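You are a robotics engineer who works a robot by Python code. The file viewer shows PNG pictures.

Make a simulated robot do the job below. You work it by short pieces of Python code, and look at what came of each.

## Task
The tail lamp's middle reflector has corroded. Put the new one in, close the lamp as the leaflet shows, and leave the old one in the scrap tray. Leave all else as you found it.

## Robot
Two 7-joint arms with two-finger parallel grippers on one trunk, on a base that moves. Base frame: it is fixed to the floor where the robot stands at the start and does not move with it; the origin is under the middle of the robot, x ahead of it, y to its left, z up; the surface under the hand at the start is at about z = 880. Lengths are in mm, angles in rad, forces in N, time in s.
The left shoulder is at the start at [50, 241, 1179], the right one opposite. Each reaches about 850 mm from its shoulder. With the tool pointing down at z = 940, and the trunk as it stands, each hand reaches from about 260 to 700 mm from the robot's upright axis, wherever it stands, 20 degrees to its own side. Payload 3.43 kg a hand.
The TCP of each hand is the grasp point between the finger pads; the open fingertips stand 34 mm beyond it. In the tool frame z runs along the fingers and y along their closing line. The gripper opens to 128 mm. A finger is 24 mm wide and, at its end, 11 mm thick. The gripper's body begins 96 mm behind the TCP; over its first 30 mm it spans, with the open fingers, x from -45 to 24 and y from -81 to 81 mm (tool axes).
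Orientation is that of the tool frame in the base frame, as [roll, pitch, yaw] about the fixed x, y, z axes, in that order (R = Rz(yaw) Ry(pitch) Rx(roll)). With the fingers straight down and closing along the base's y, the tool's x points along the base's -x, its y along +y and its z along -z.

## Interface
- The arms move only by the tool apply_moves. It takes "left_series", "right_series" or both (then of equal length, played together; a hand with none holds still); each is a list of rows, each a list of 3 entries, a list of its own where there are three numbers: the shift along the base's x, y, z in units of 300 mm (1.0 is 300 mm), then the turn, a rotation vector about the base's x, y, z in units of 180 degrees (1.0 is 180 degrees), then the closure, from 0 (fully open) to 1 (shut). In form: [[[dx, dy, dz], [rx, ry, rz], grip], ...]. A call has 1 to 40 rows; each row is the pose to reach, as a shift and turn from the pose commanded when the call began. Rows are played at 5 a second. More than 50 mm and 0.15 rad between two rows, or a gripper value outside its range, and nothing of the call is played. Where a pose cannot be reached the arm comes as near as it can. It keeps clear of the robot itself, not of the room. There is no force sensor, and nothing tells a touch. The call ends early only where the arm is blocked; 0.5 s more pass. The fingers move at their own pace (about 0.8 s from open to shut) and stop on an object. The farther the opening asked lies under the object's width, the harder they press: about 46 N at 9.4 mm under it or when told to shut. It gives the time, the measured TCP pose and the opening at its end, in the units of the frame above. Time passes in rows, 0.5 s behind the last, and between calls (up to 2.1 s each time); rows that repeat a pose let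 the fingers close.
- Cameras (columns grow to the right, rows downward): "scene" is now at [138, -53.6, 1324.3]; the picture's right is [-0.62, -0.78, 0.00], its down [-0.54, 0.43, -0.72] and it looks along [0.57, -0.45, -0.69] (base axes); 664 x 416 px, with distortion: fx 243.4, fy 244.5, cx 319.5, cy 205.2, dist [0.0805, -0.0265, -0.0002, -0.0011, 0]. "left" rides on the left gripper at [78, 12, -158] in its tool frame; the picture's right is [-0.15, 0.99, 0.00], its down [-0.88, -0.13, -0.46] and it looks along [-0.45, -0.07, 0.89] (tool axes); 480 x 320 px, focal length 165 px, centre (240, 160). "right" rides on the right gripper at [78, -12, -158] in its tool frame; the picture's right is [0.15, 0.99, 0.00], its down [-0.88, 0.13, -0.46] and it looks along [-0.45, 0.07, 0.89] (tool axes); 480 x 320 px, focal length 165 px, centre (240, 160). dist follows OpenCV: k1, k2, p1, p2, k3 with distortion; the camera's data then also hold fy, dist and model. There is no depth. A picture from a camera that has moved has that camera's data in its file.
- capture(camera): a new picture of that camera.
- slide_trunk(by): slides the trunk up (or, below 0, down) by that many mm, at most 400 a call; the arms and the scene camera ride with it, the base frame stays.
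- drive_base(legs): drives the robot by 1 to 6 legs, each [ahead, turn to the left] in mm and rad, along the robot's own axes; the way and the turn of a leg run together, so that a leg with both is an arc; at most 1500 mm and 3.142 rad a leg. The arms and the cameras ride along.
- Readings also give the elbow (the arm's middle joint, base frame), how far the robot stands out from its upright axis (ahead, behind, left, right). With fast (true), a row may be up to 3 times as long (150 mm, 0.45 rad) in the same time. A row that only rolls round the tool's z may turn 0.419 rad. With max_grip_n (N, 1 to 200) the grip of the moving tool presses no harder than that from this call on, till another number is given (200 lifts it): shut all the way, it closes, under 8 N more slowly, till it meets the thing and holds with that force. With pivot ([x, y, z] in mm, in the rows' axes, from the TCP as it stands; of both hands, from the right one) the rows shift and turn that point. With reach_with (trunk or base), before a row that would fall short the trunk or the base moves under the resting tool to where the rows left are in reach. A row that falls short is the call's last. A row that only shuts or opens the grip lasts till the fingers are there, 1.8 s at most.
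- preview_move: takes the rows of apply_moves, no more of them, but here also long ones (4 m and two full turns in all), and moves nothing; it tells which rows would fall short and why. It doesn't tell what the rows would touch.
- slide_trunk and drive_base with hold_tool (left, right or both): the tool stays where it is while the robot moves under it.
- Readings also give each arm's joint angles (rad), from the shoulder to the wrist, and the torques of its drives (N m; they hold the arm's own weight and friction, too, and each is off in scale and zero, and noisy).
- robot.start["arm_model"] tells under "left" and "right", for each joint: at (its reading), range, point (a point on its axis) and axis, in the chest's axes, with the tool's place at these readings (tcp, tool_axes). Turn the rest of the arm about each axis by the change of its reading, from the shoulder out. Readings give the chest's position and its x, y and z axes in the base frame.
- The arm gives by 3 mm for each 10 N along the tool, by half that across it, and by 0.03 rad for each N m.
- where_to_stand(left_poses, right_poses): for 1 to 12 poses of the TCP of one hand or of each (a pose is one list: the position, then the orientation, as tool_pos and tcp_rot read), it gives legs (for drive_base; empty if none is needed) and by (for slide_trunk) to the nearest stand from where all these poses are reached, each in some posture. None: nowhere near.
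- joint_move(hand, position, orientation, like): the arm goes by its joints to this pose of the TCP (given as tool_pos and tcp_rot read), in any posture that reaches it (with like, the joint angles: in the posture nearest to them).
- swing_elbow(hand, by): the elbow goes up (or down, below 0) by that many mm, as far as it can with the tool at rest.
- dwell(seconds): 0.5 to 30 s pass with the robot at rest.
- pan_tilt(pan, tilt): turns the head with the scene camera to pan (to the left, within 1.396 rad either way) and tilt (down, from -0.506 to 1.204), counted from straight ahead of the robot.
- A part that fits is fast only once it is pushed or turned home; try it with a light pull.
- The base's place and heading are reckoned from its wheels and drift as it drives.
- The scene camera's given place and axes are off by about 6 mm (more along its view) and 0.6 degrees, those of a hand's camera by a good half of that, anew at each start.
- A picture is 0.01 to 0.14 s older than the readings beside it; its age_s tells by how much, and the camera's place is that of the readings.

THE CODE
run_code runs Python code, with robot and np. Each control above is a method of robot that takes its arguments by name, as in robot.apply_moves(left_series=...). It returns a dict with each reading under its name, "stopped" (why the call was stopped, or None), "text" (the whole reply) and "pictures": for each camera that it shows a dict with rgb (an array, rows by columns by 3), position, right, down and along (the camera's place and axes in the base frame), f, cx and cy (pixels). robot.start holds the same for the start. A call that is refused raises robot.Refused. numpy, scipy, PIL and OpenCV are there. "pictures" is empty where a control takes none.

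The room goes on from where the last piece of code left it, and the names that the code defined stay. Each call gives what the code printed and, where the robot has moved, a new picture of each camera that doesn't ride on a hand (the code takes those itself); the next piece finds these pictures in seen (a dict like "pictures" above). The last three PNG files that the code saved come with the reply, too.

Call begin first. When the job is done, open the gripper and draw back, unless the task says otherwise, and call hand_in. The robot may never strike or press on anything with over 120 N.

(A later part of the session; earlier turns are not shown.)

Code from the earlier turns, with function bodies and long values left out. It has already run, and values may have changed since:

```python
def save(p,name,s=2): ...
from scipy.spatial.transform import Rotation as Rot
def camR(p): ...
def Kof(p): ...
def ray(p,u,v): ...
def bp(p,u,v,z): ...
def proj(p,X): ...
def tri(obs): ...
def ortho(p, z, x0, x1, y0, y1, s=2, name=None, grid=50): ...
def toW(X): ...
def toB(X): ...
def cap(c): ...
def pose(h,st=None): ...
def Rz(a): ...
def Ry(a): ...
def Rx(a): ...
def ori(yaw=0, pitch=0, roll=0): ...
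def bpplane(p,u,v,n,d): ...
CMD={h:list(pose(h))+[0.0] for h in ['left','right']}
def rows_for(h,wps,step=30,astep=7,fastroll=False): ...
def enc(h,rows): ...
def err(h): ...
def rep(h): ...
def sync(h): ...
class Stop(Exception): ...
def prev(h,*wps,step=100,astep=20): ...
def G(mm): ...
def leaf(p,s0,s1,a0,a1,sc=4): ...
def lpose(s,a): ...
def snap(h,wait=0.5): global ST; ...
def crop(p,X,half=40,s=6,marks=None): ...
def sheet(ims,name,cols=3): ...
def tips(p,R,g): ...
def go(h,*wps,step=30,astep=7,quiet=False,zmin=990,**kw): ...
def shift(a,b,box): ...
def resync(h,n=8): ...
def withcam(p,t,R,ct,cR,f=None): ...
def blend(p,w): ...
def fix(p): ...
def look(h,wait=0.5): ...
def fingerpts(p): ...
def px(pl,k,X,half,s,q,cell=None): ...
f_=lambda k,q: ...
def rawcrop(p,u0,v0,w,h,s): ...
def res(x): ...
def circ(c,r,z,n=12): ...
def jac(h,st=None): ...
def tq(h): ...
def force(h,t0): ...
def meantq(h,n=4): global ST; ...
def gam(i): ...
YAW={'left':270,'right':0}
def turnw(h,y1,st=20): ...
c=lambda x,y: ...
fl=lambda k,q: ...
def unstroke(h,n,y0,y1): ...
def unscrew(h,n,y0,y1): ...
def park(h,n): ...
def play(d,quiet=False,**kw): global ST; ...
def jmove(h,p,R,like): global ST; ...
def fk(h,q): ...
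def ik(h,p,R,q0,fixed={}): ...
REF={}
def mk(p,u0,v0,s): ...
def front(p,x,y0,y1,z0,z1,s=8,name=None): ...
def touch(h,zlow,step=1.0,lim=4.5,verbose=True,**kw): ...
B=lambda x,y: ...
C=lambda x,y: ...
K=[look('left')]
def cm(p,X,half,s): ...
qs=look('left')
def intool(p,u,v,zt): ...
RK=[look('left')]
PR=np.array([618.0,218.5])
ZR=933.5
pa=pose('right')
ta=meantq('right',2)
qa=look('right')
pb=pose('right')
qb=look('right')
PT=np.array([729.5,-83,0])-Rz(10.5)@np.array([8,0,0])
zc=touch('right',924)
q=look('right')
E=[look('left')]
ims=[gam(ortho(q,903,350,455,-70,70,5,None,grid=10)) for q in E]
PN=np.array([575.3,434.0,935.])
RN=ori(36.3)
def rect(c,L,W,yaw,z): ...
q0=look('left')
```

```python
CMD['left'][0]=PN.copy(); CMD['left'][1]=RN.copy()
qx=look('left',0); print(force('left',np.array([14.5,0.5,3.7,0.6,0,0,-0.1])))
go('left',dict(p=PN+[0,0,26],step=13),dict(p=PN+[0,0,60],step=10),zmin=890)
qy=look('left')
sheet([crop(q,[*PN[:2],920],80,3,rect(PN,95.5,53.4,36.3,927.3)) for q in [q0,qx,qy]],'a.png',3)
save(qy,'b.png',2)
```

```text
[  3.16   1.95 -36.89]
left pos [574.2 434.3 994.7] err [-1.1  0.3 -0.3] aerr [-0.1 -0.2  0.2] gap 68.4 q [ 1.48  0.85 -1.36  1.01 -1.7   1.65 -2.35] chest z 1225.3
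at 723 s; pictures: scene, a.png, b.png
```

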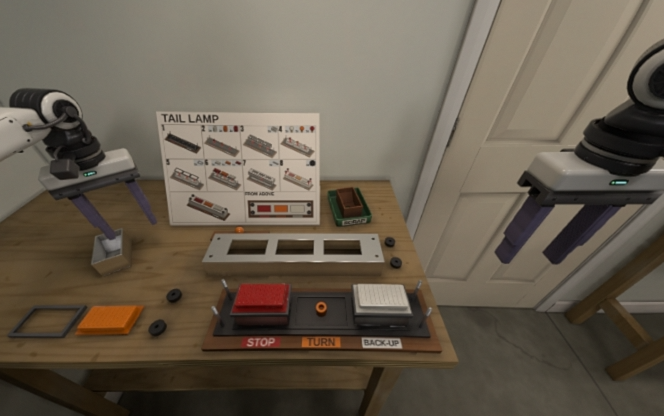

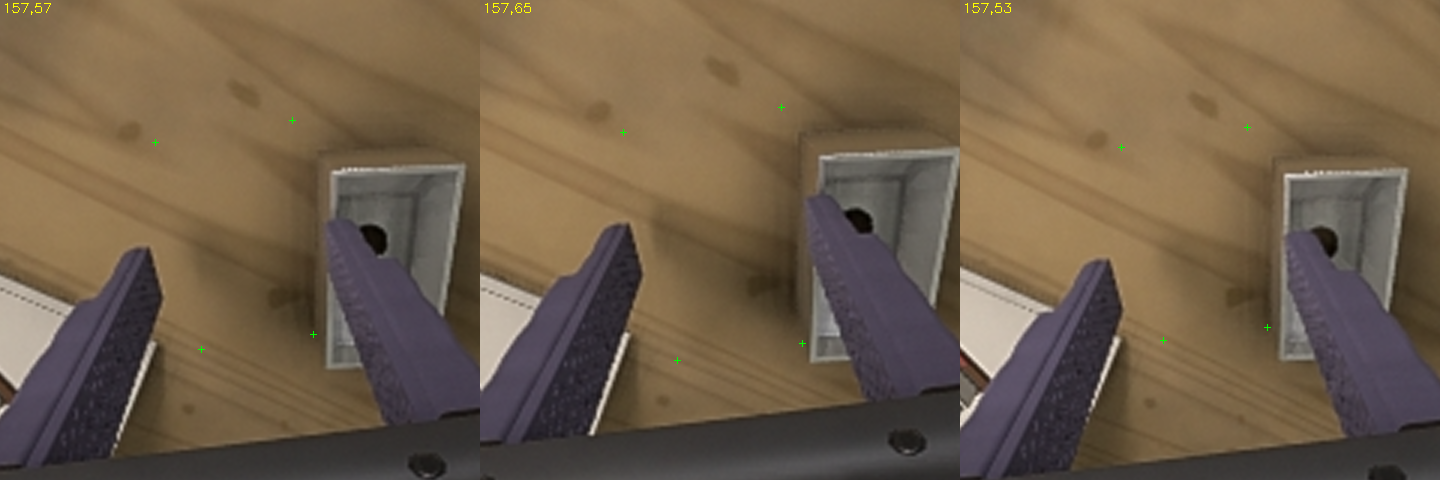

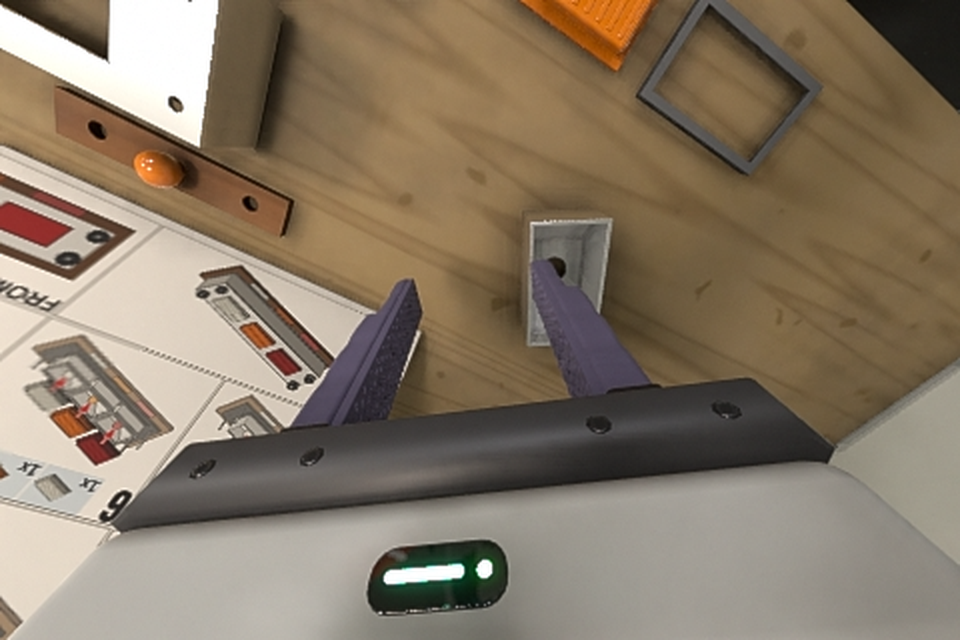

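```python
f2=mk(qy,0,0,2)
cs=np.array([bp(*f2(*uv),927.3) for uv in [(530,222),(612,219),(527,347)]]); print(cs)
c0=(cs[1]+cs[2])/2; d=cs[2]-cs[0]; yw=np.degrees(np.arctan2(d[1],d[0])); print(c0,yw)
NR2=[]
prev('left',dict(p=[*c0[:2],1000],R=ori(yw)),dict(p=[*c0[:2],930]))
go('left',dict(p=[*(c0[:2]+(Rz(yw)@[35,0,0])[:2]),1000],R=ori(yw)),zmin=960); NR2.append(look('left'))
go('left',dict(p=[*c0[:2],1000],R=ori(yw+60)),zmin=960); NR2.append(look('left'))
go('left',dict(p=[*c0[:2],985],R=ori(yw)),zmin=945); NR2.append(look('left'))
sheet([crop(q,[*c0[:2],927],48,5,rect(c0,95.5,53.4,yw,927.3)) for q in NR2],'a.png',3)
```

```text
[[529.87 451.35 927.3 ]
 [503.13 497.65 927.3 ]
 [612.7  500.48 927.3 ]]
[557.92 499.07 927.3 ] 30.675607164548207
every row is in reach
left pos [587.  514.9 998. ] err [-1. -2. -2.] aerr [-0.2  0.1  0.2] gap 68.4 q [ 1.53  0.74 -1.38  0.53 -1.72  1.63 -2.81] chest z 1225.4
left pos [ 558.6  499.6 1000. ] err [0.7 0.5 0. ] aerr [ 0.1 -0.1  0.5] gap 68.4 q [ 1.48  0.92 -1.34  0.92 -1.72  1.66 -1.56] chest z 1225.4
left pos [558.  498.5 982.7] err [ 0.1 -0.6 -2.3] aerr [-0.2 -0.2  0.2] gap 68.4 q [ 1.45  0.92 -1.36  0.92 -1.7   1.62 -2.62] chest z 1225.4
at 730 s; pictures: scene, a.png
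```

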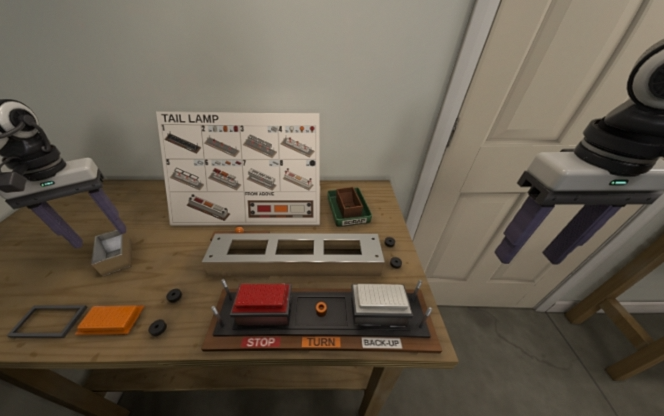

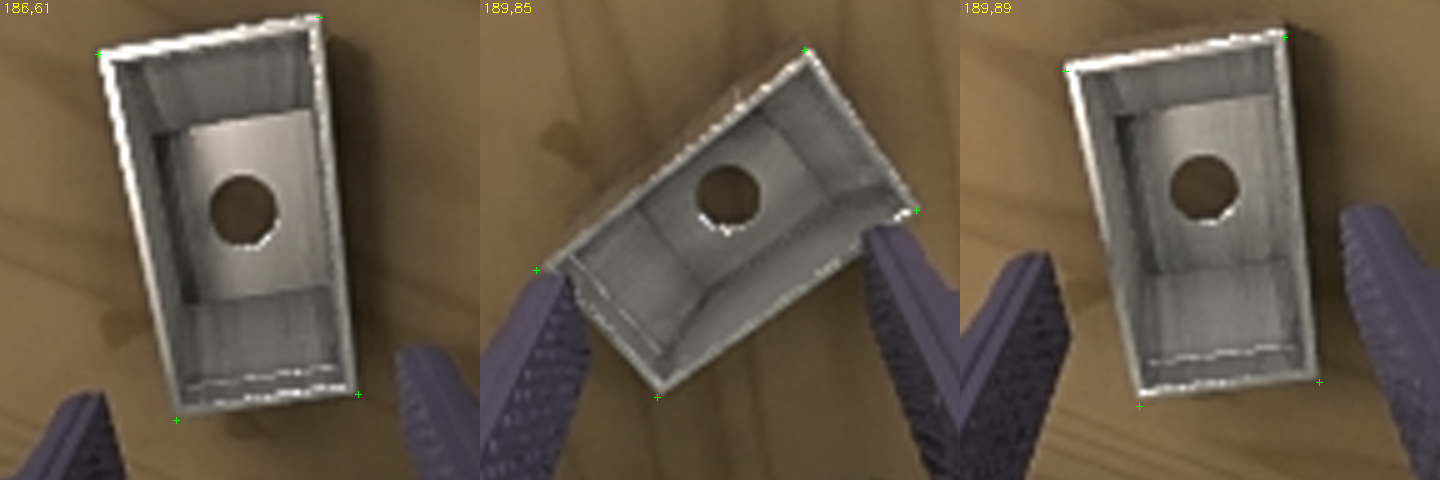

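```python
n=[cm(q,[*c0[:2],927],48,5) for q in NR2]
NW=[tri([n[0](99,52),n[1](808,48),n[2](1065,65)]),tri([n[0](321,14),n[1](917,207),n[2](1286,28)]),tri([n[0](355,391),n[1](660,394),n[2](1317,376)]),tri([n[0](175,415),n[1](540,268),n[2](1138,398)])]
for o in NW: print(o)
W4=np.array([o[0] for o in NW]); c1=W4.mean(0); d=W4[2]+W4[3]-W4[0]-W4[1]; yw=np.degrees(np.arctan2(d[1],d[0])); print(c1,yw)
print('hole',tri([n[0](243,211),n[1](728,198),n[2](1204,189)]))
def down(h,z,step=5,tol=4.0,**kw):
    """guarded descent: stops and backs off if the hand lags"""
    while CMD[h][0][2]>z+1e-6:
        zz=max(z,CMD[h][0][2]-step); go(h,dict(p=[*CMD[h][0][:2],zz]),quiet=True,zmin=0,**kw)
        if err(h)[0][2]>tol:
            rep(h); go(h,dict(d=[0,0,err(h)[0][2]+2]),zmin=0); raise Stop('lag in descent')
    rep(h)
PN=np.array([*c1[:2],935.]); RN=ori(yw); YAW['left']=yw
go('left',dict(p=[*PN[:2],970],R=RN),zmin=935)
down('left',935)
pa=pose('left'); ta=meantq('left',2); qa=look('left')
go('left',dict(g=1),dict(n=4),max_grip_n=25,zmin=898)
pb=pose('left'); print('shift',pb[0]-pa[0],np.degrees(Rot.from_matrix(pb[1]@pa[1].T).as_rotvec()),force('left',ta))
qb=look('left')
go('left',dict(d=[0,0,30],step=8)); qc=look('left')
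sheet([rawcrop(q,180,80,120,120,4) for q in [qa,qb,qc]],'a.png',3)
```

```text
(array([529.61, 451.39, 926.29]), [array([-0.1, -0.5]), array([-0.2,  0. ]), array([0.1, 0.3])])
(array([501.89, 498.04, 922.28]), [array([ 0.1, -0.2]), array([ 0. , -0.2]), array([0. , 0.4])])
(array([584.3 , 545.35, 927.15]), [array([ 0.2, -0.3]), array([-0. , -0.2]), array([0. , 0.4])])
(array([611.36, 499.9 , 926.46]), [array([ 0.2, -0.2]), array([ 0.1, -0.4]), array([0.1, 0.4])])
[556.79 498.67 925.54] 30.27438700842623
hole (array([556.56, 498.58, 884.57]), [array([ 0. , -0.3]), array([-0.1, -0.1]), array([0.1, 0.2])])
left pos [557.8 497.4 968.8] err [ 1.  -1.3 -1.2] aerr [-0.2 -0.4  0.1] gap 68.4 q [ 1.42  0.92 -1.36  0.93 -1.7   1.59 -2.62] chest z 1225.4
left pos [556.1 498.9 934.9] err [-0.7  0.2 -0.1] aerr [-0.3 -0.1  0.1] gap 68.4 q [ 1.36  0.91 -1.36  0.91 -1.69  1.52 -2.63] chest z 1225.4
left pos [556.1 498.9 935.1] err [-0.7  0.2  0.1] aerr [-0.1 -0.2  0.1] gap 53.3 q [ 1.36  0.91 -1.36  0.91 -1.69  1.52 -2.63] chest z 1225.4
shift [0.  0.  0.2] [ 0.16 -0.04  0.  ] [ 0.55 -0.46 -0.48]
left pos [555.5 498.  964.5] err [-1.3 -0.6 -0.5] aerr [-0.2 -0.2  0.1] gap 53.3 q [ 1.41  0.93 -1.35  0.94 -1.7   1.58 -2.62] chest z 1225.4
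at 741 s; pictures: scene, a.png
```

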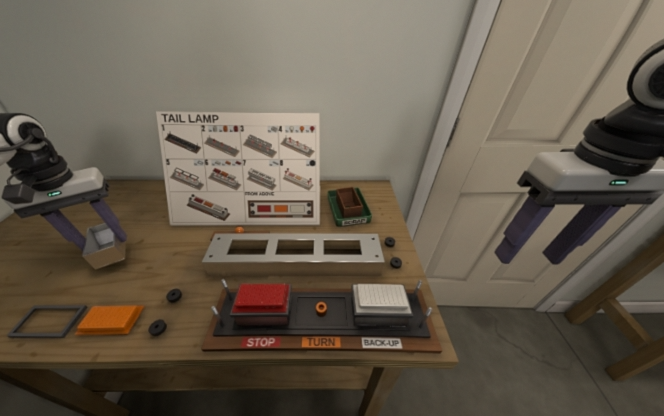

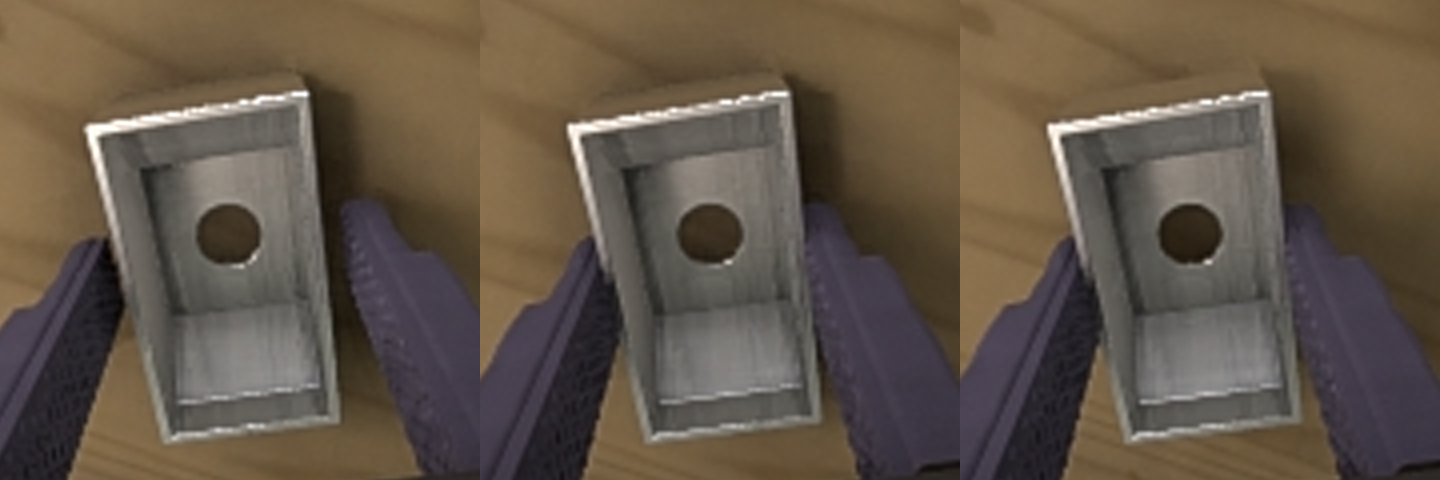

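```python
print('hole in tool',intool(qc,237.4,138.1,51))
f4=mk(qc,180,80,4); cr=np.array([intool(*f4(x-960,y),935-927) for x,y in [(1047,124),(1269,89),(1301,423),(1128,444)]]); print(cr,cr.mean(0))
go('left',dict(p=[*PN[:2],1050]),dict(p=[450,250,1055],R=ori(70)),dict(p=[402.2,-0.9,1050],R=ori(89.8)),step=25); YAW['left']=89.8
S=[look('left')]
go('left',dict(p=[402.2,-0.9,1020],step=10),zmin=985); S.append(look('left'))
sheet([gam(crop(q,[402,-1,925],50,7,np.r_[circ([402.2,-0.9],10.3,918),rect(np.array([402.1,-0.7]),97.5,56,89.8,903)])) for q in S],'a.png',2)
```

```text
hole in tool [-0.02  0.54 51.  ]
[[ 47.8  -26.8    8.  ]
 [ 47.95  26.29   8.  ]
 [-48.63  26.47   8.  ]
 [-48.39 -26.23   8.  ]] [-0.32 -0.07  8.  ]
left pos [ 400.9    0.4 1049.9] err [-1.3  1.3 -0.1] aerr [-0.3 -0.3  0.1] gap 53.3 q [ 1.53  0.22 -1.34  1.74 -1.58  1.79 -0.06] chest z 1225.4
left pos [ 402.1   -0.4 1018.9] err [-0.1  0.5 -1.1] aerr [-0.3 -0.3  0. ] gap 53.3 q [ 1.48  0.23 -1.38  1.75 -1.63  1.75 -0.07] chest z 1225.4
at 749 s; pictures: scene, a.png
```

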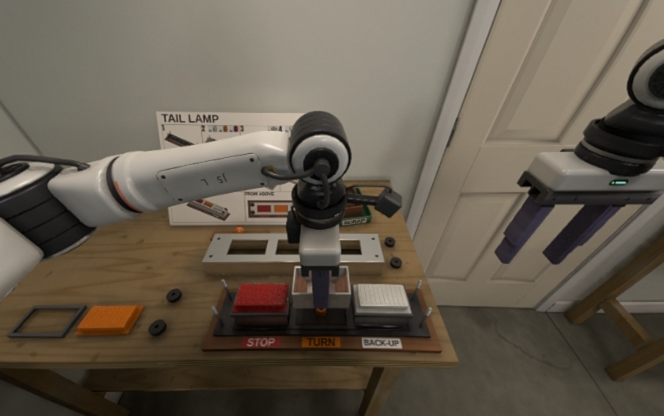

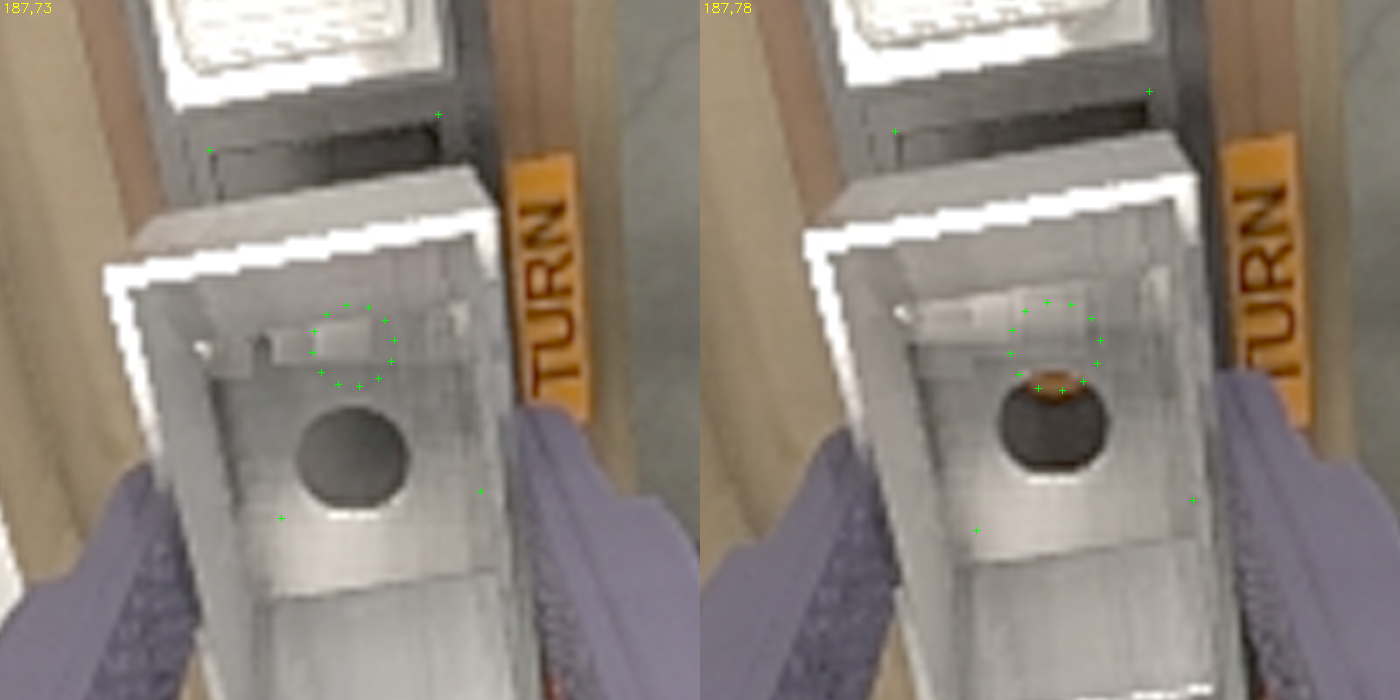

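```python
go('left',dict(p=[402.2,-0.7,1015]),zmin=980)
down('left',974)
q=look('left'); t,R=q['T']
sheet([gam(crop(q,[402,-1,920],18,20,np.r_[circ([402.2,-0.9],10.3,918)])),gam(crop(q,[402,-1,925],60,6))],'a.png',2)
```

```text
left pos [ 401.9    0.  1013.8] err [-0.3  0.7 -1.2] aerr [ 0.2 -0.3  0. ] gap 53.3 q [ 1.48  0.22 -1.39  1.74 -1.64  1.75 -0.07] chest z 1225.4
left pos [402.1  -0.5 973.9] err [-0.1  0.2 -0.1] aerr [ 0.3 -0.2  0. ] gap 53.3 q [ 1.48  0.24 -1.51  1.74 -1.66  1.63 -0.07] chest z 1223.1
at 756 s; pictures: scene, a.png
```

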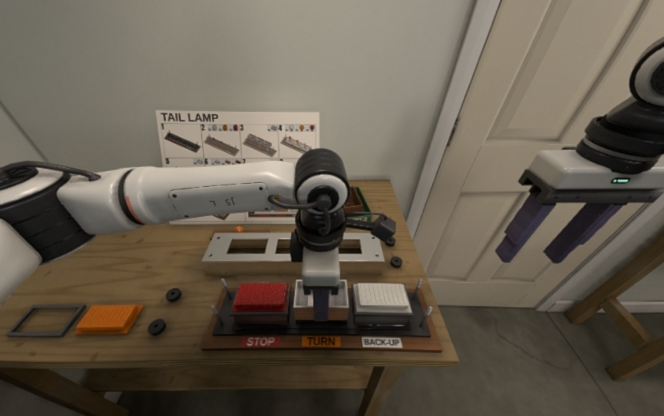

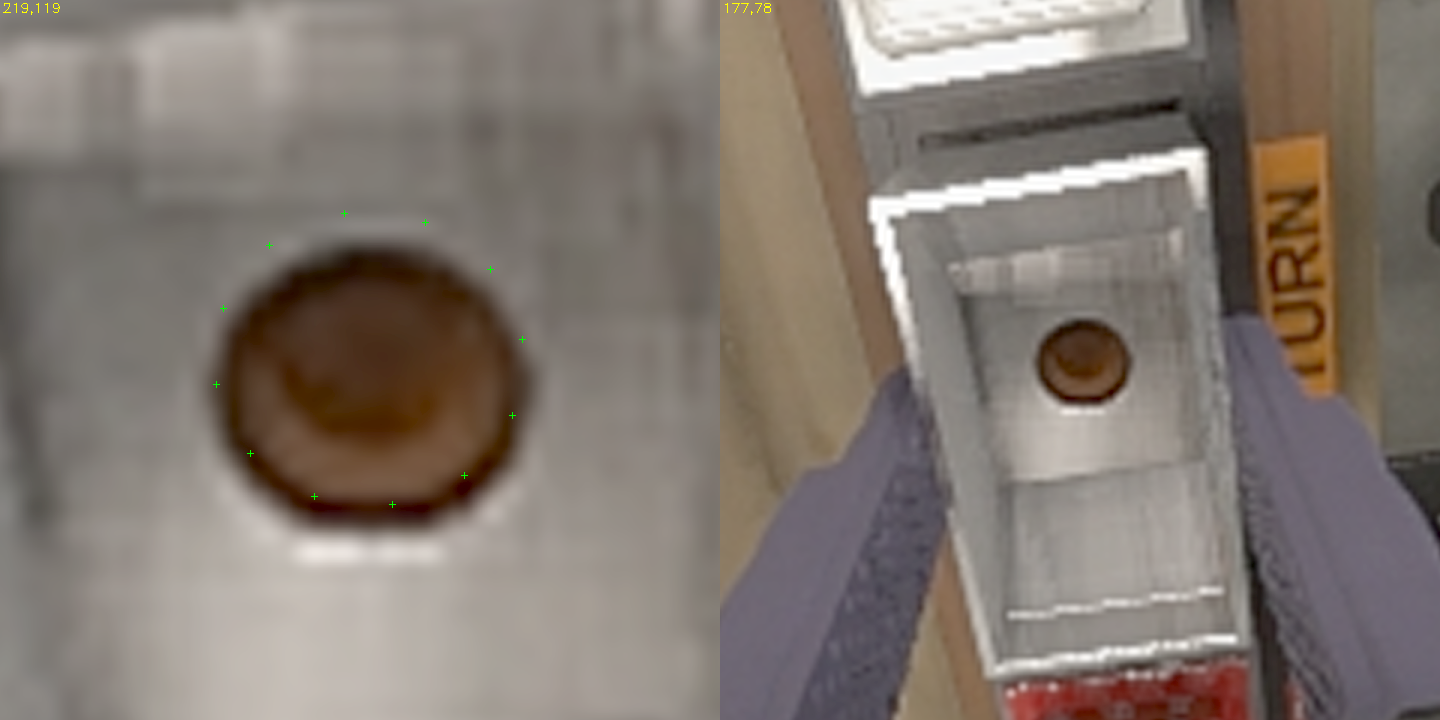

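```python
zc=touch('left',950,lim=4.5); print(zc)
q=look('left')
sheet([gam(crop(q,[402,-1,920],18,20,np.r_[circ([402.2,-0.9],10.3,918)])),gam(crop(q,[402,-1,925],60,6))],'a.png',2)
```

```text
touch [(973.0, 973.9, -1.7), (972.0, 971.4, -0.9), (971.0, 969.8, -0.8), (970.0, 969.7, -1.2), (969.0, 969.5, -0.8), (968.0, 969.4, -1.5), (967.0, 967.7, -0.6), (966.0, 966.8, -0.4), (965.0, 966.6, -1.1), (964.0, 964.5, -1.3), (963.0, 963.8, -0.6), (962.0, 963.7, -1.4), (961.0, 961.1, -0.6), (960.0, 959.3, -0.1), (959.0, 959.3, -4.8), (958.0, 958.0, -0.5), (957.0, 958.1, -1.8), (956.0, 955.2, -1.1), (955.0, 954.5, -1.3), (954.0, 954.4, -1.7), (953.0, 953.9, -2.7), (952.0, 953.9, -5.6)]
953.6954047434938
at 766 s; pictures: scene, a.png
```

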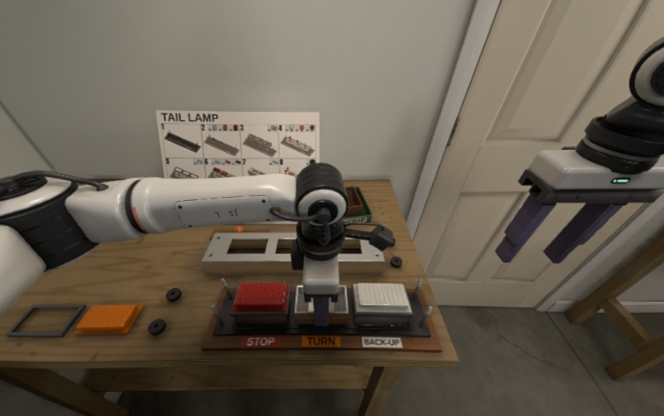

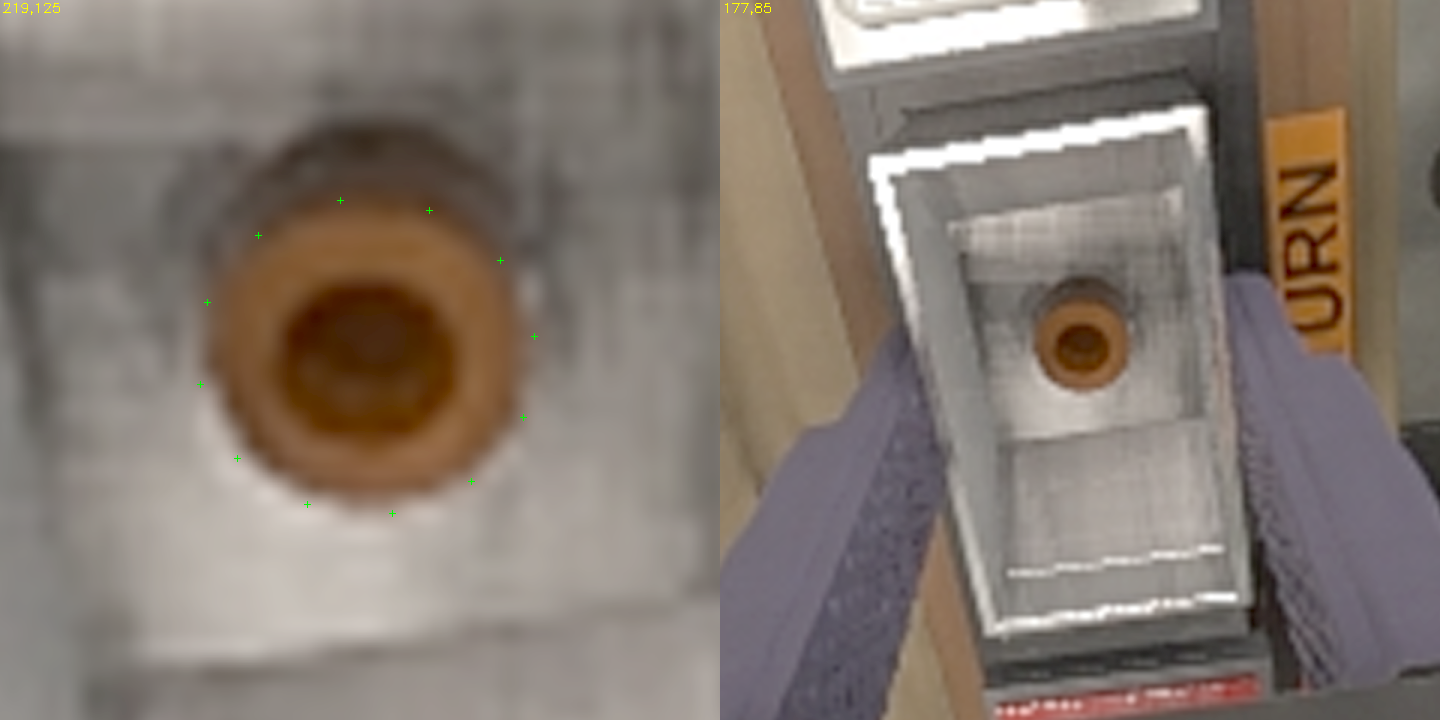

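```python
go('left',dict(d=[0,0,1.2]),dict(g=G(68)),dict(n=3),zmin=900)
go('left',dict(d=[0,0,35],step=8),dict(p=[402.2,-0.7,1015]),zmin=900)
q1=look('left')
go('left',*turnw('left',0),dict(p=[450,0,1020]),zmin=975); q2=look('left')
mr=rect(np.array([402.5,-1.0]),96,53.4,89.8,946.9)
sheet([crop(q,[402,-1,930],58,6,mr) for q in [q1,q2]]+[gam(crop(K[0],[402,-1,930],58,6,mr))],'a.png',2)
```

```text
left pos [401.6  -1.5 953.2] err [-0.6 -0.8  0. ] aerr [ 0.1 -0.2  0.1] gap 68.2 q [ 1.44  0.24 -1.54  1.74 -1.7   1.6  -0.08] chest z 1223.1
left pos [ 402.    -1.9 1014.9] err [-0.2 -1.2 -0.1] aerr [ 0.1 -0.2  0.2] gap 68.2 q [ 1.54  0.24 -1.45  1.74 -1.58  1.69 -0.07] chest z 1223.1
left pos [ 449.6   -0.3 1020. ] err [-0.4 -0.3  0. ] aerr [-0.3  0.1  0.2] gap 68.2 q [ 1.56  0.21 -1.45  1.55 -1.58  1.68 -1.8 ] chest z 1223.1
at 772 s; pictures: scene, a.png
```

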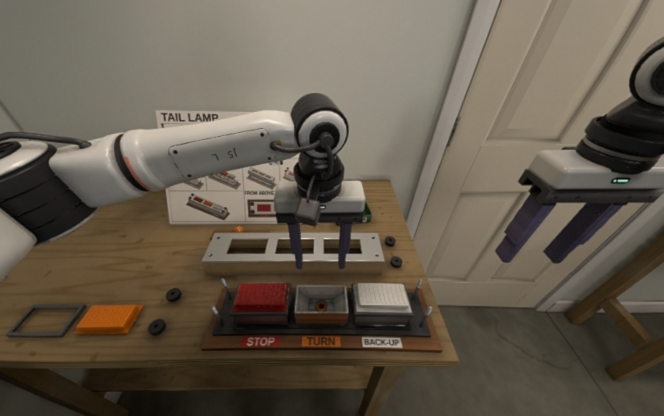

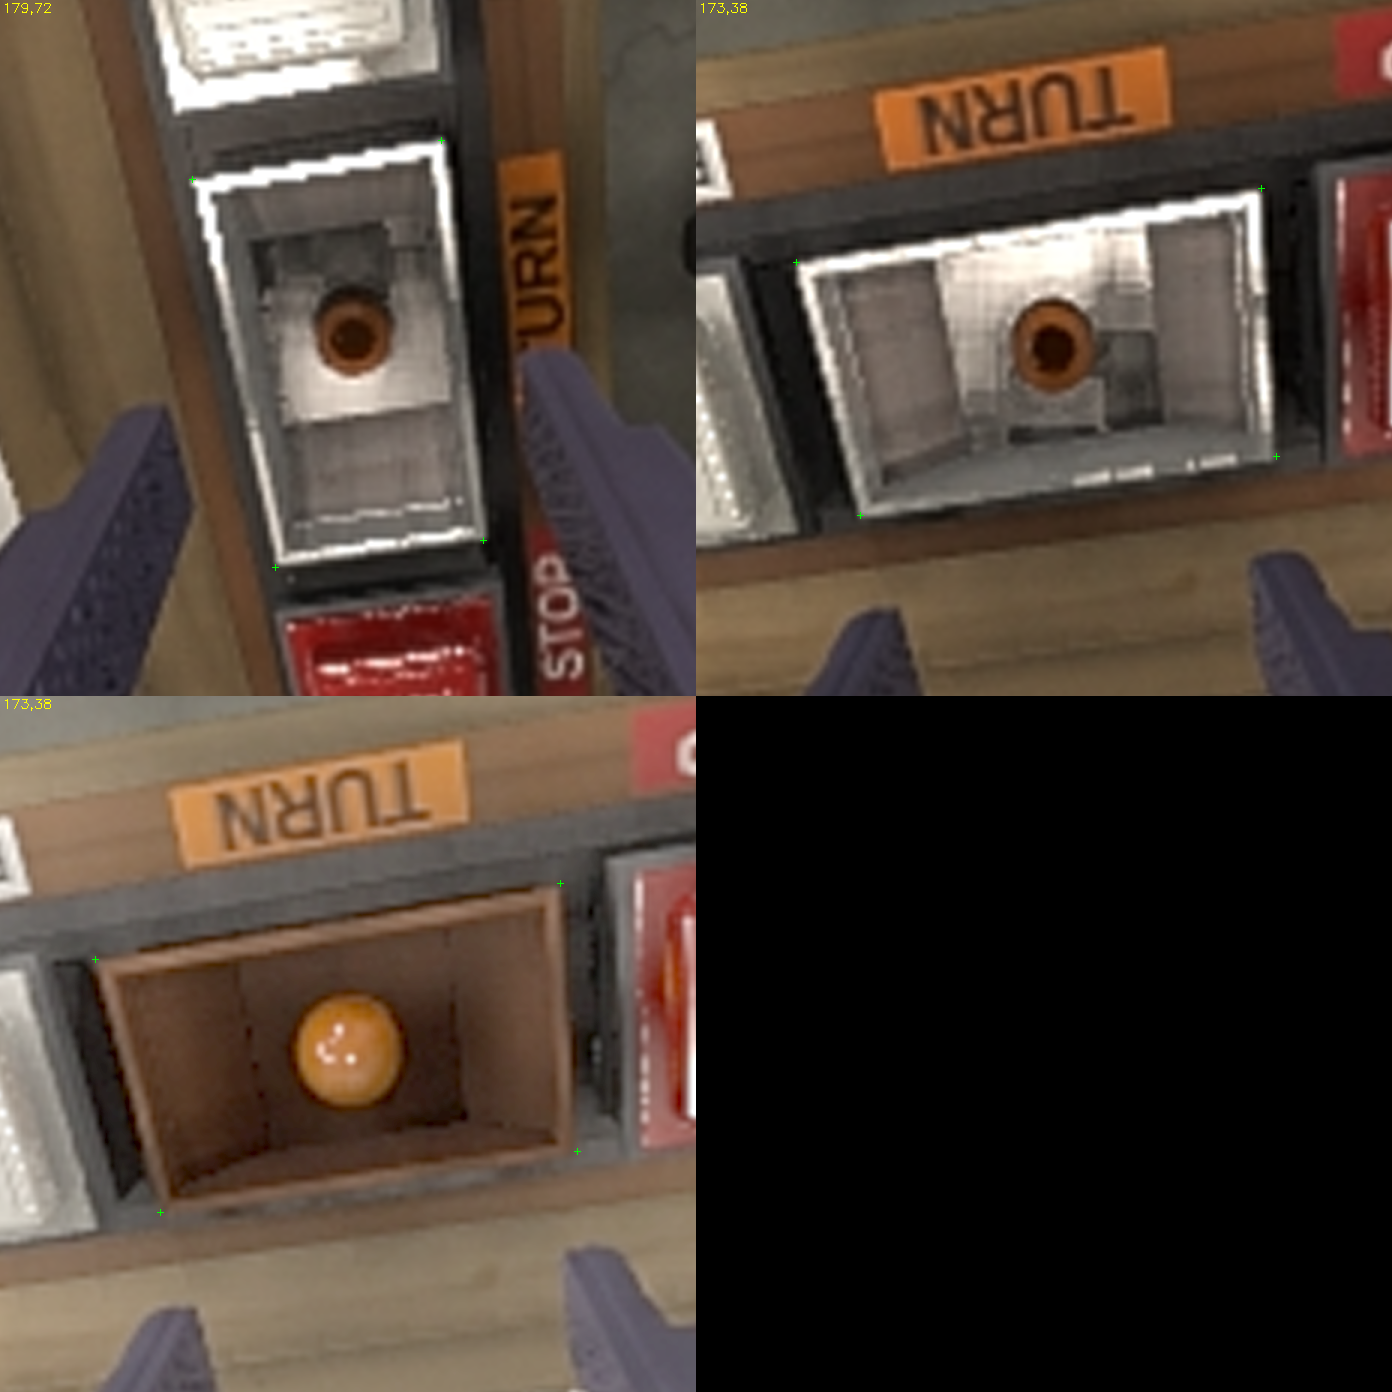

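```python
go('left',dict(p=[540,150,1040],R=ori(45),g=G(34)),dict(p=[*PR,1020],R=ori(90)),dict(n=3)); YAW['left']=90
go('left',dict(p=[*PR,958.5],step=12),zmin=922)
q=look('left')
sheet([gam(crop(q,[*PR,906.5],25,10,circ(PR,11.6,906.5)))],'a.png',2)
```

```text
left pos [ 617.   218.9 1020. ] err [-1.   0.4  0. ] aerr [-0.1  0.2 -0.1] gap 34.5 q [ 1.57  0.41 -1.44  0.93 -1.65  1.68 -1.06] chest z 1223.1
left pos [619.4 219.1 958.1] err [ 1.4  0.6 -0.4] aerr [-0.1  0.2 -0.3] gap 34.5 q [ 1.48  0.41 -1.47  0.92 -1.68  1.57 -1.07] chest z 1223.1
at 777 s; pictures: scene, a.png
```

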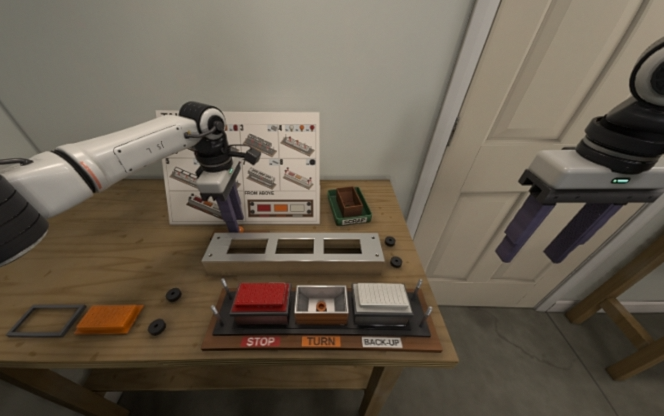

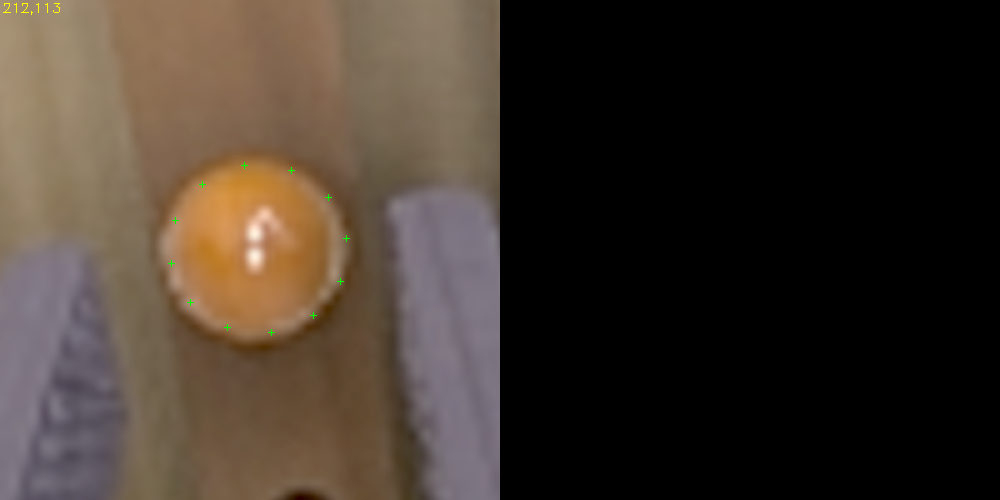

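```python
down('left',ZR)
go('left',dict(g=1),dict(n=4),max_grip_n=12,zmin=895); qa=look('left'); ta=tq('left')
go('left',dict(d=[0,0,3]),zmin=895); print(force('left',ta))
go('left',dict(d=[0,0,13],step=3),dict(p=[*PR,1030],step=15),zmin=895); qb=look('left')
PB2=np.array([402.3,-1.0])
go('left',dict(p=[500,100,1045],R=ori(45)),dict(p=[*PB2,1040],R=ori(0)),dict(p=[*PB2,1030]),step=25); YAW['left']=0
qc=look('left')
go('left',dict(p=[*PB2,1005],step=10),zmin=970); qd=look('left')
sheet([gam(rawcrop(q,212,110,50,50,9)) for q in [REF['Bp'],qa,qb,qs,qc,qd]],'a.png',3)
```

```text
left pos [617.1 218.5 934.5] err [-0.9  0.   1. ] aerr [-0.1  0.2 -0.3] gap 34.5 q [ 1.44  0.4  -1.48  0.91 -1.69  1.53 -1.07] chest z 1223.1
left pos [616.9 218.5 934.3] err [-1.1 -0.   0.8] aerr [-0.1  0.1  0.5] gap 22.2 q [ 1.44  0.4  -1.48  0.91 -1.69  1.53 -1.06] chest z 1223.1
left pos [616.9 217.2 936.8] err [-1.1 -1.3  0.3] aerr [-0.1  0.1  0.5] gap 22.2 q [ 1.44  0.4  -1.48  0.91 -1.69  1.53 -1.06] chest z 1223.1
[-0.08  0.42  0.1 ]
left pos [ 617.7  219.  1029.9] err [-0.3  0.5 -0.1] aerr [-0.1  0.1  0.5] gap 22.2 q [ 1.59  0.4  -1.44  0.91 -1.64  1.69 -1.06] chest z 1223.1
left pos [ 402.9   -1.1 1028.6] err [ 0.6 -0.1 -1.4] aerr [-0.3 -0.1  0.2] gap 22.2 q [ 1.56  0.23 -1.42  1.74 -1.56  1.71 -1.64] chest z 1223.1
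left pos [ 403.1   -0.9 1005. ] err [0.8 0.1 0. ] aerr [-0.2 -0.   0.1] gap 22.2 q [ 1.52  0.24 -1.46  1.74 -1.61  1.67 -1.64] chest z 1223.1
at 792 s; pictures: scene, a.png
```

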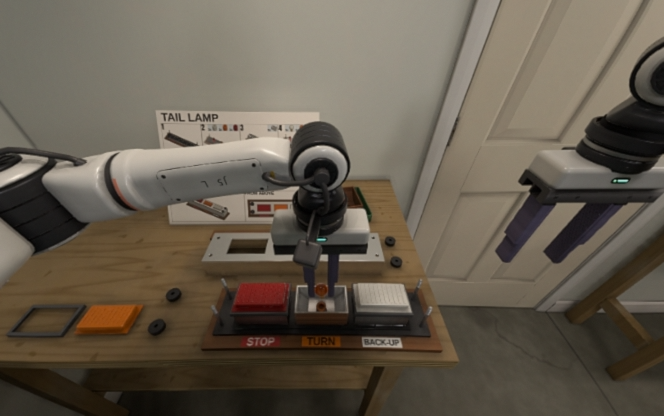

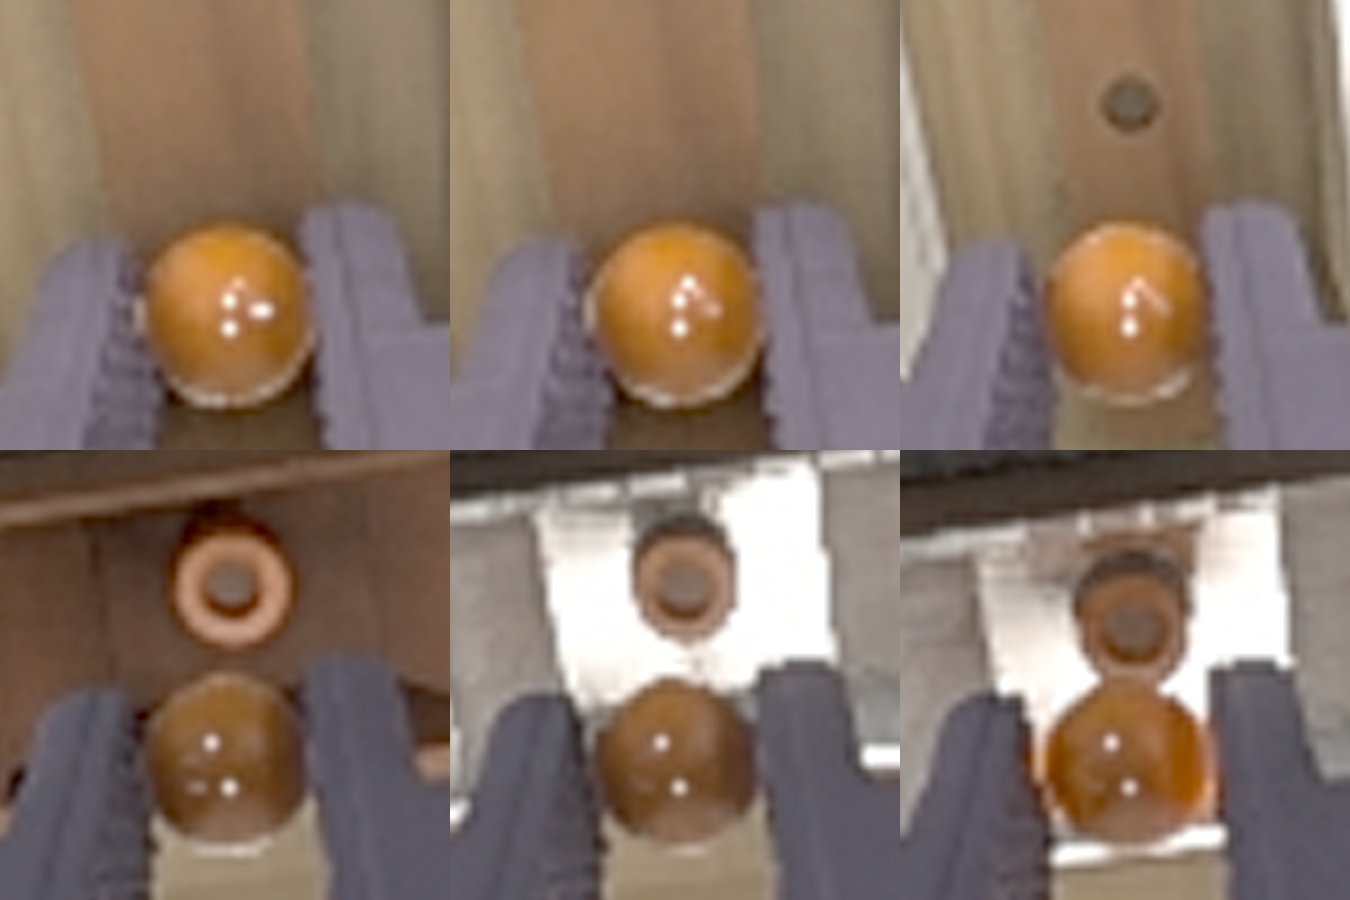

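```python
down('left',975)
zc=touch('left',955,lim=4.5); print(zc)
q=look('left'); sheet([gam(rawcrop(q_,190,100,100,80,6)) for q_ in [REF['Bg'],q]],'a.png',2)
```

```text
left pos [400.8  -0.8 974.8] err [-1.5  0.2 -0.2] aerr [-0.3 -0.1  0.2] gap 22.2 q [ 1.47  0.24 -1.5   1.75 -1.66  1.63 -1.64] chest z 1223.1
touch [(974.0, 973.8, 0.9), (973.0, 973.9, 0.8), (972.0, 972.0, 0.5), (971.0, 970.7, 0.9), (970.0, 971.2, 0.8), (969.0, 971.1, -1.9), (968.0, 971.0, -4.3)]
969.9055321488264
at 799 s; pictures: scene, a.png
```

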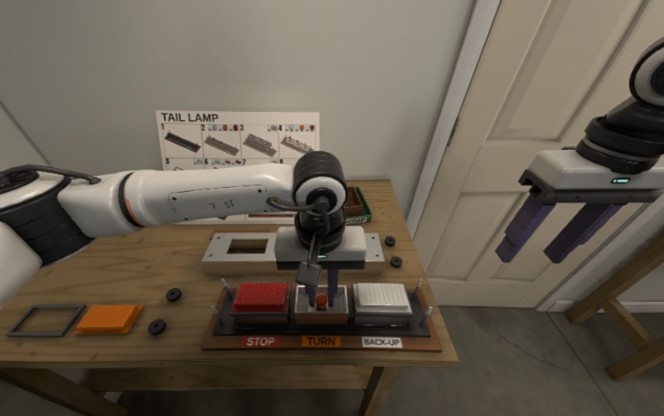

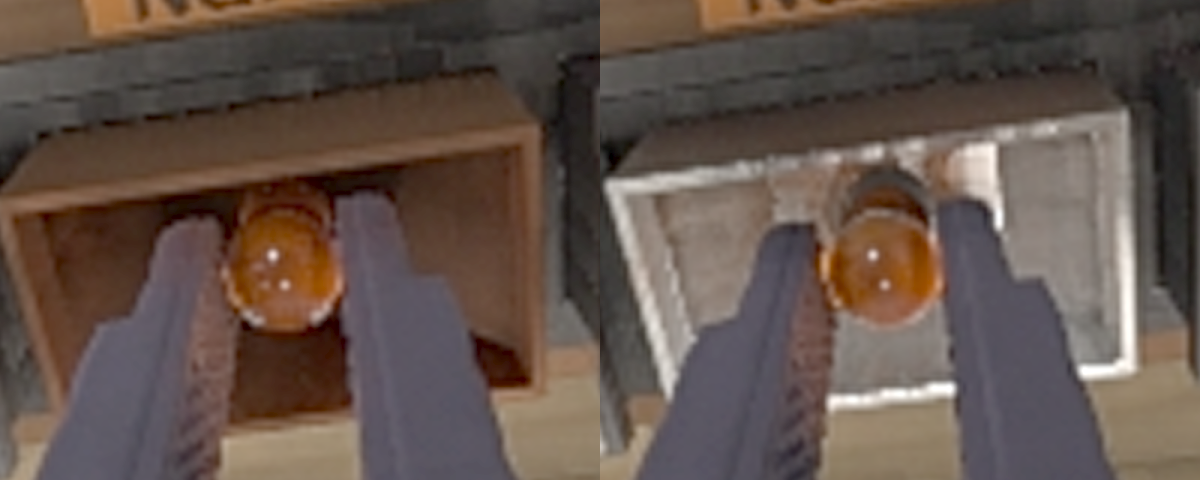

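```python
qq=q
go('left',dict(p=[*PB2,973]),zmin=930); q2=look('left')
def tcirc(p,x,y,z,r,n=16):
    t,R=p['T']; a=np.arange(n)*2*np.pi/n; return t+np.c_[x+r*np.cos(a),y+r*np.sin(a),np.full(n,z)]@R.T
ims=[]
for p,zt in [(q2,973-918),(qd,1005-918),(qc,1030-918)]:
    ims.append(gam(crop(p,p['T'][0]+p['T'][1][:,2]*55,22,11,np.r_[tcirc(p,0,0,zt,10),tcirc(p,0,0,27,11.6)])))
for p,zt in [(RK[2],975-891),(REF['Bg'],960-918),(qs,1030-918)]:
    ims.append(gam(crop(p,p['T'][0]+p['T'][1][:,2]*55,22,11,np.r_[tcirc(p,0,0,zt,10),tcirc(p,0,0,27,11.6)])))
sheet(ims,'a.png',3)
```

```text
left pos [401.3  -0.9 971.4] err [-1.   0.1 -1.6] aerr [-0.4 -0.1  0.3] gap 22.2 q [ 1.47  0.24 -1.5   1.74 -1.66  1.62 -1.64] chest z 1223.0
at 800 s; pictures: scene, a.png
```

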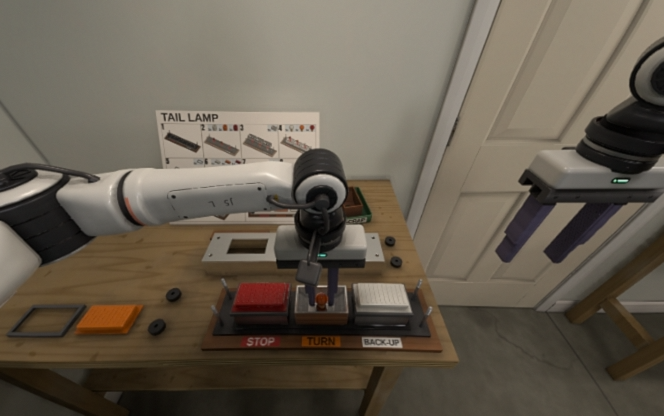

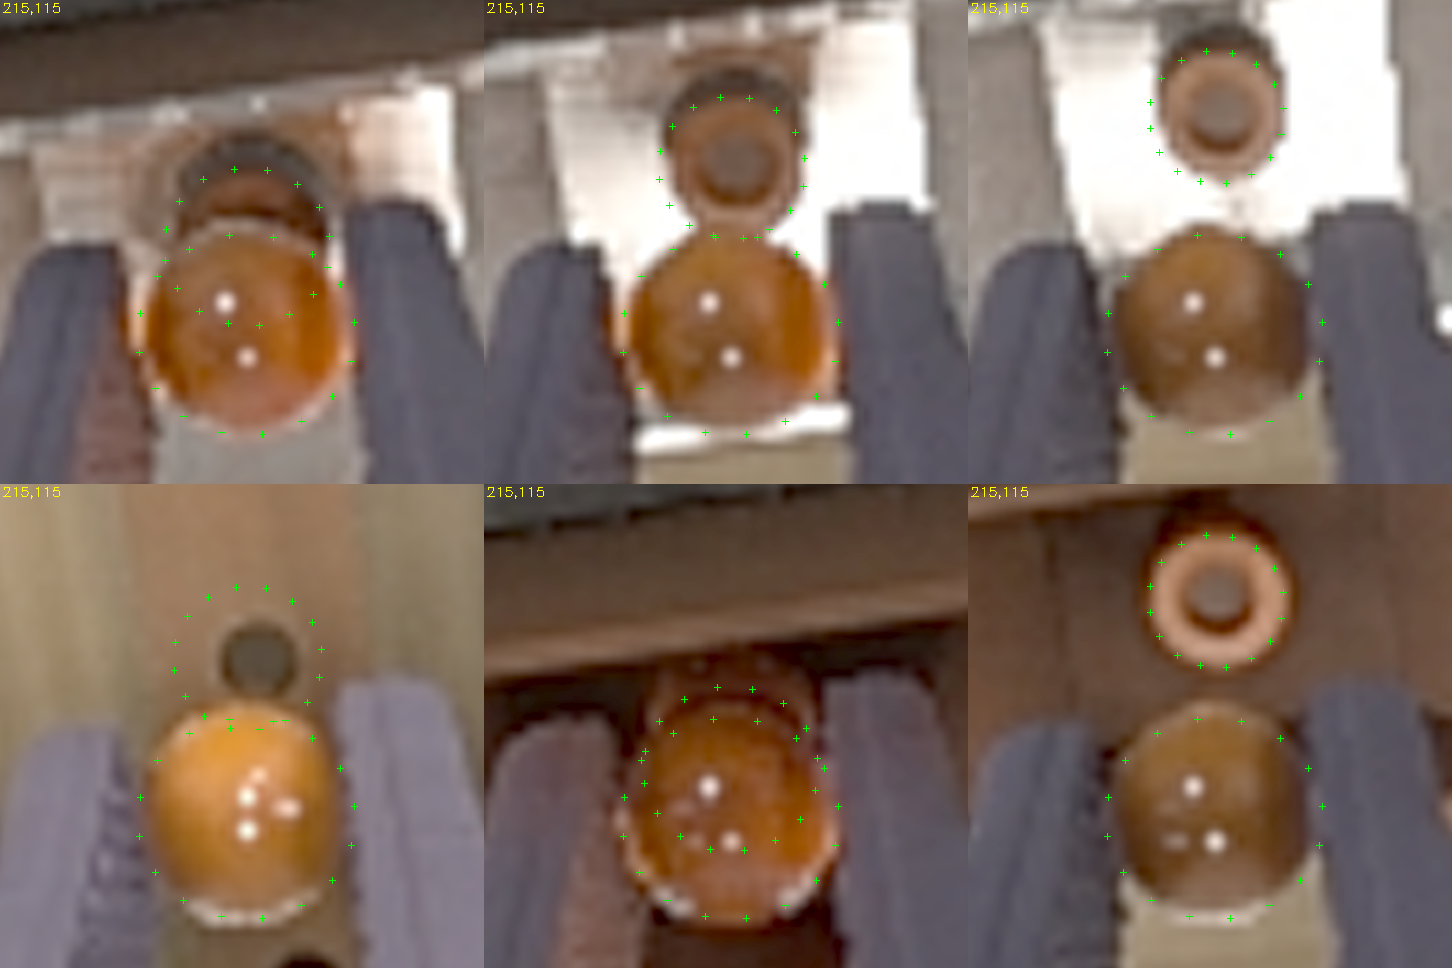

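```python
PB2=np.array([402.6,-0.2])
go('left',dict(p=[*PB2,975]),dict(p=[*PB2,972]),zmin=930)
zc=touch('left',955,lim=4.0); print(zc)
q=look('left'); sheet([gam(rawcrop(q_,190,100,100,80,6)) for q_ in [REF['Bg'],q]],'a.png',2)
```

```text
left pos [402.6  -0.3 972.5] err [ 0.  -0.1  0.5] aerr [-0.4 -0.1  0.3] gap 22.2 q [ 1.46  0.25 -1.5   1.75 -1.66  1.62 -1.64] chest z 1223.1
touch [(971.0, 971.1, 0.6), (970.0, 970.5, 0.8), (969.0, 968.9, 0.6), (968.0, 969.2, 0.4), (967.0, 966.4, 0.4), (966.0, 965.5, 0.4), (965.0, 965.4, 0.3), (964.0, 963.6, 0.8), (963.0, 962.3, 0.8), (962.0, 962.3, 1.6), (961.0, 961.7, 0.4), (960.0, 961.8, 0.6), (959.0, 959.2, 0.0), (958.0, 959.1, -2.4), (957.0, 959.4, -7.1)]
959.852102318345
at 807 s; pictures: scene, a.png
```

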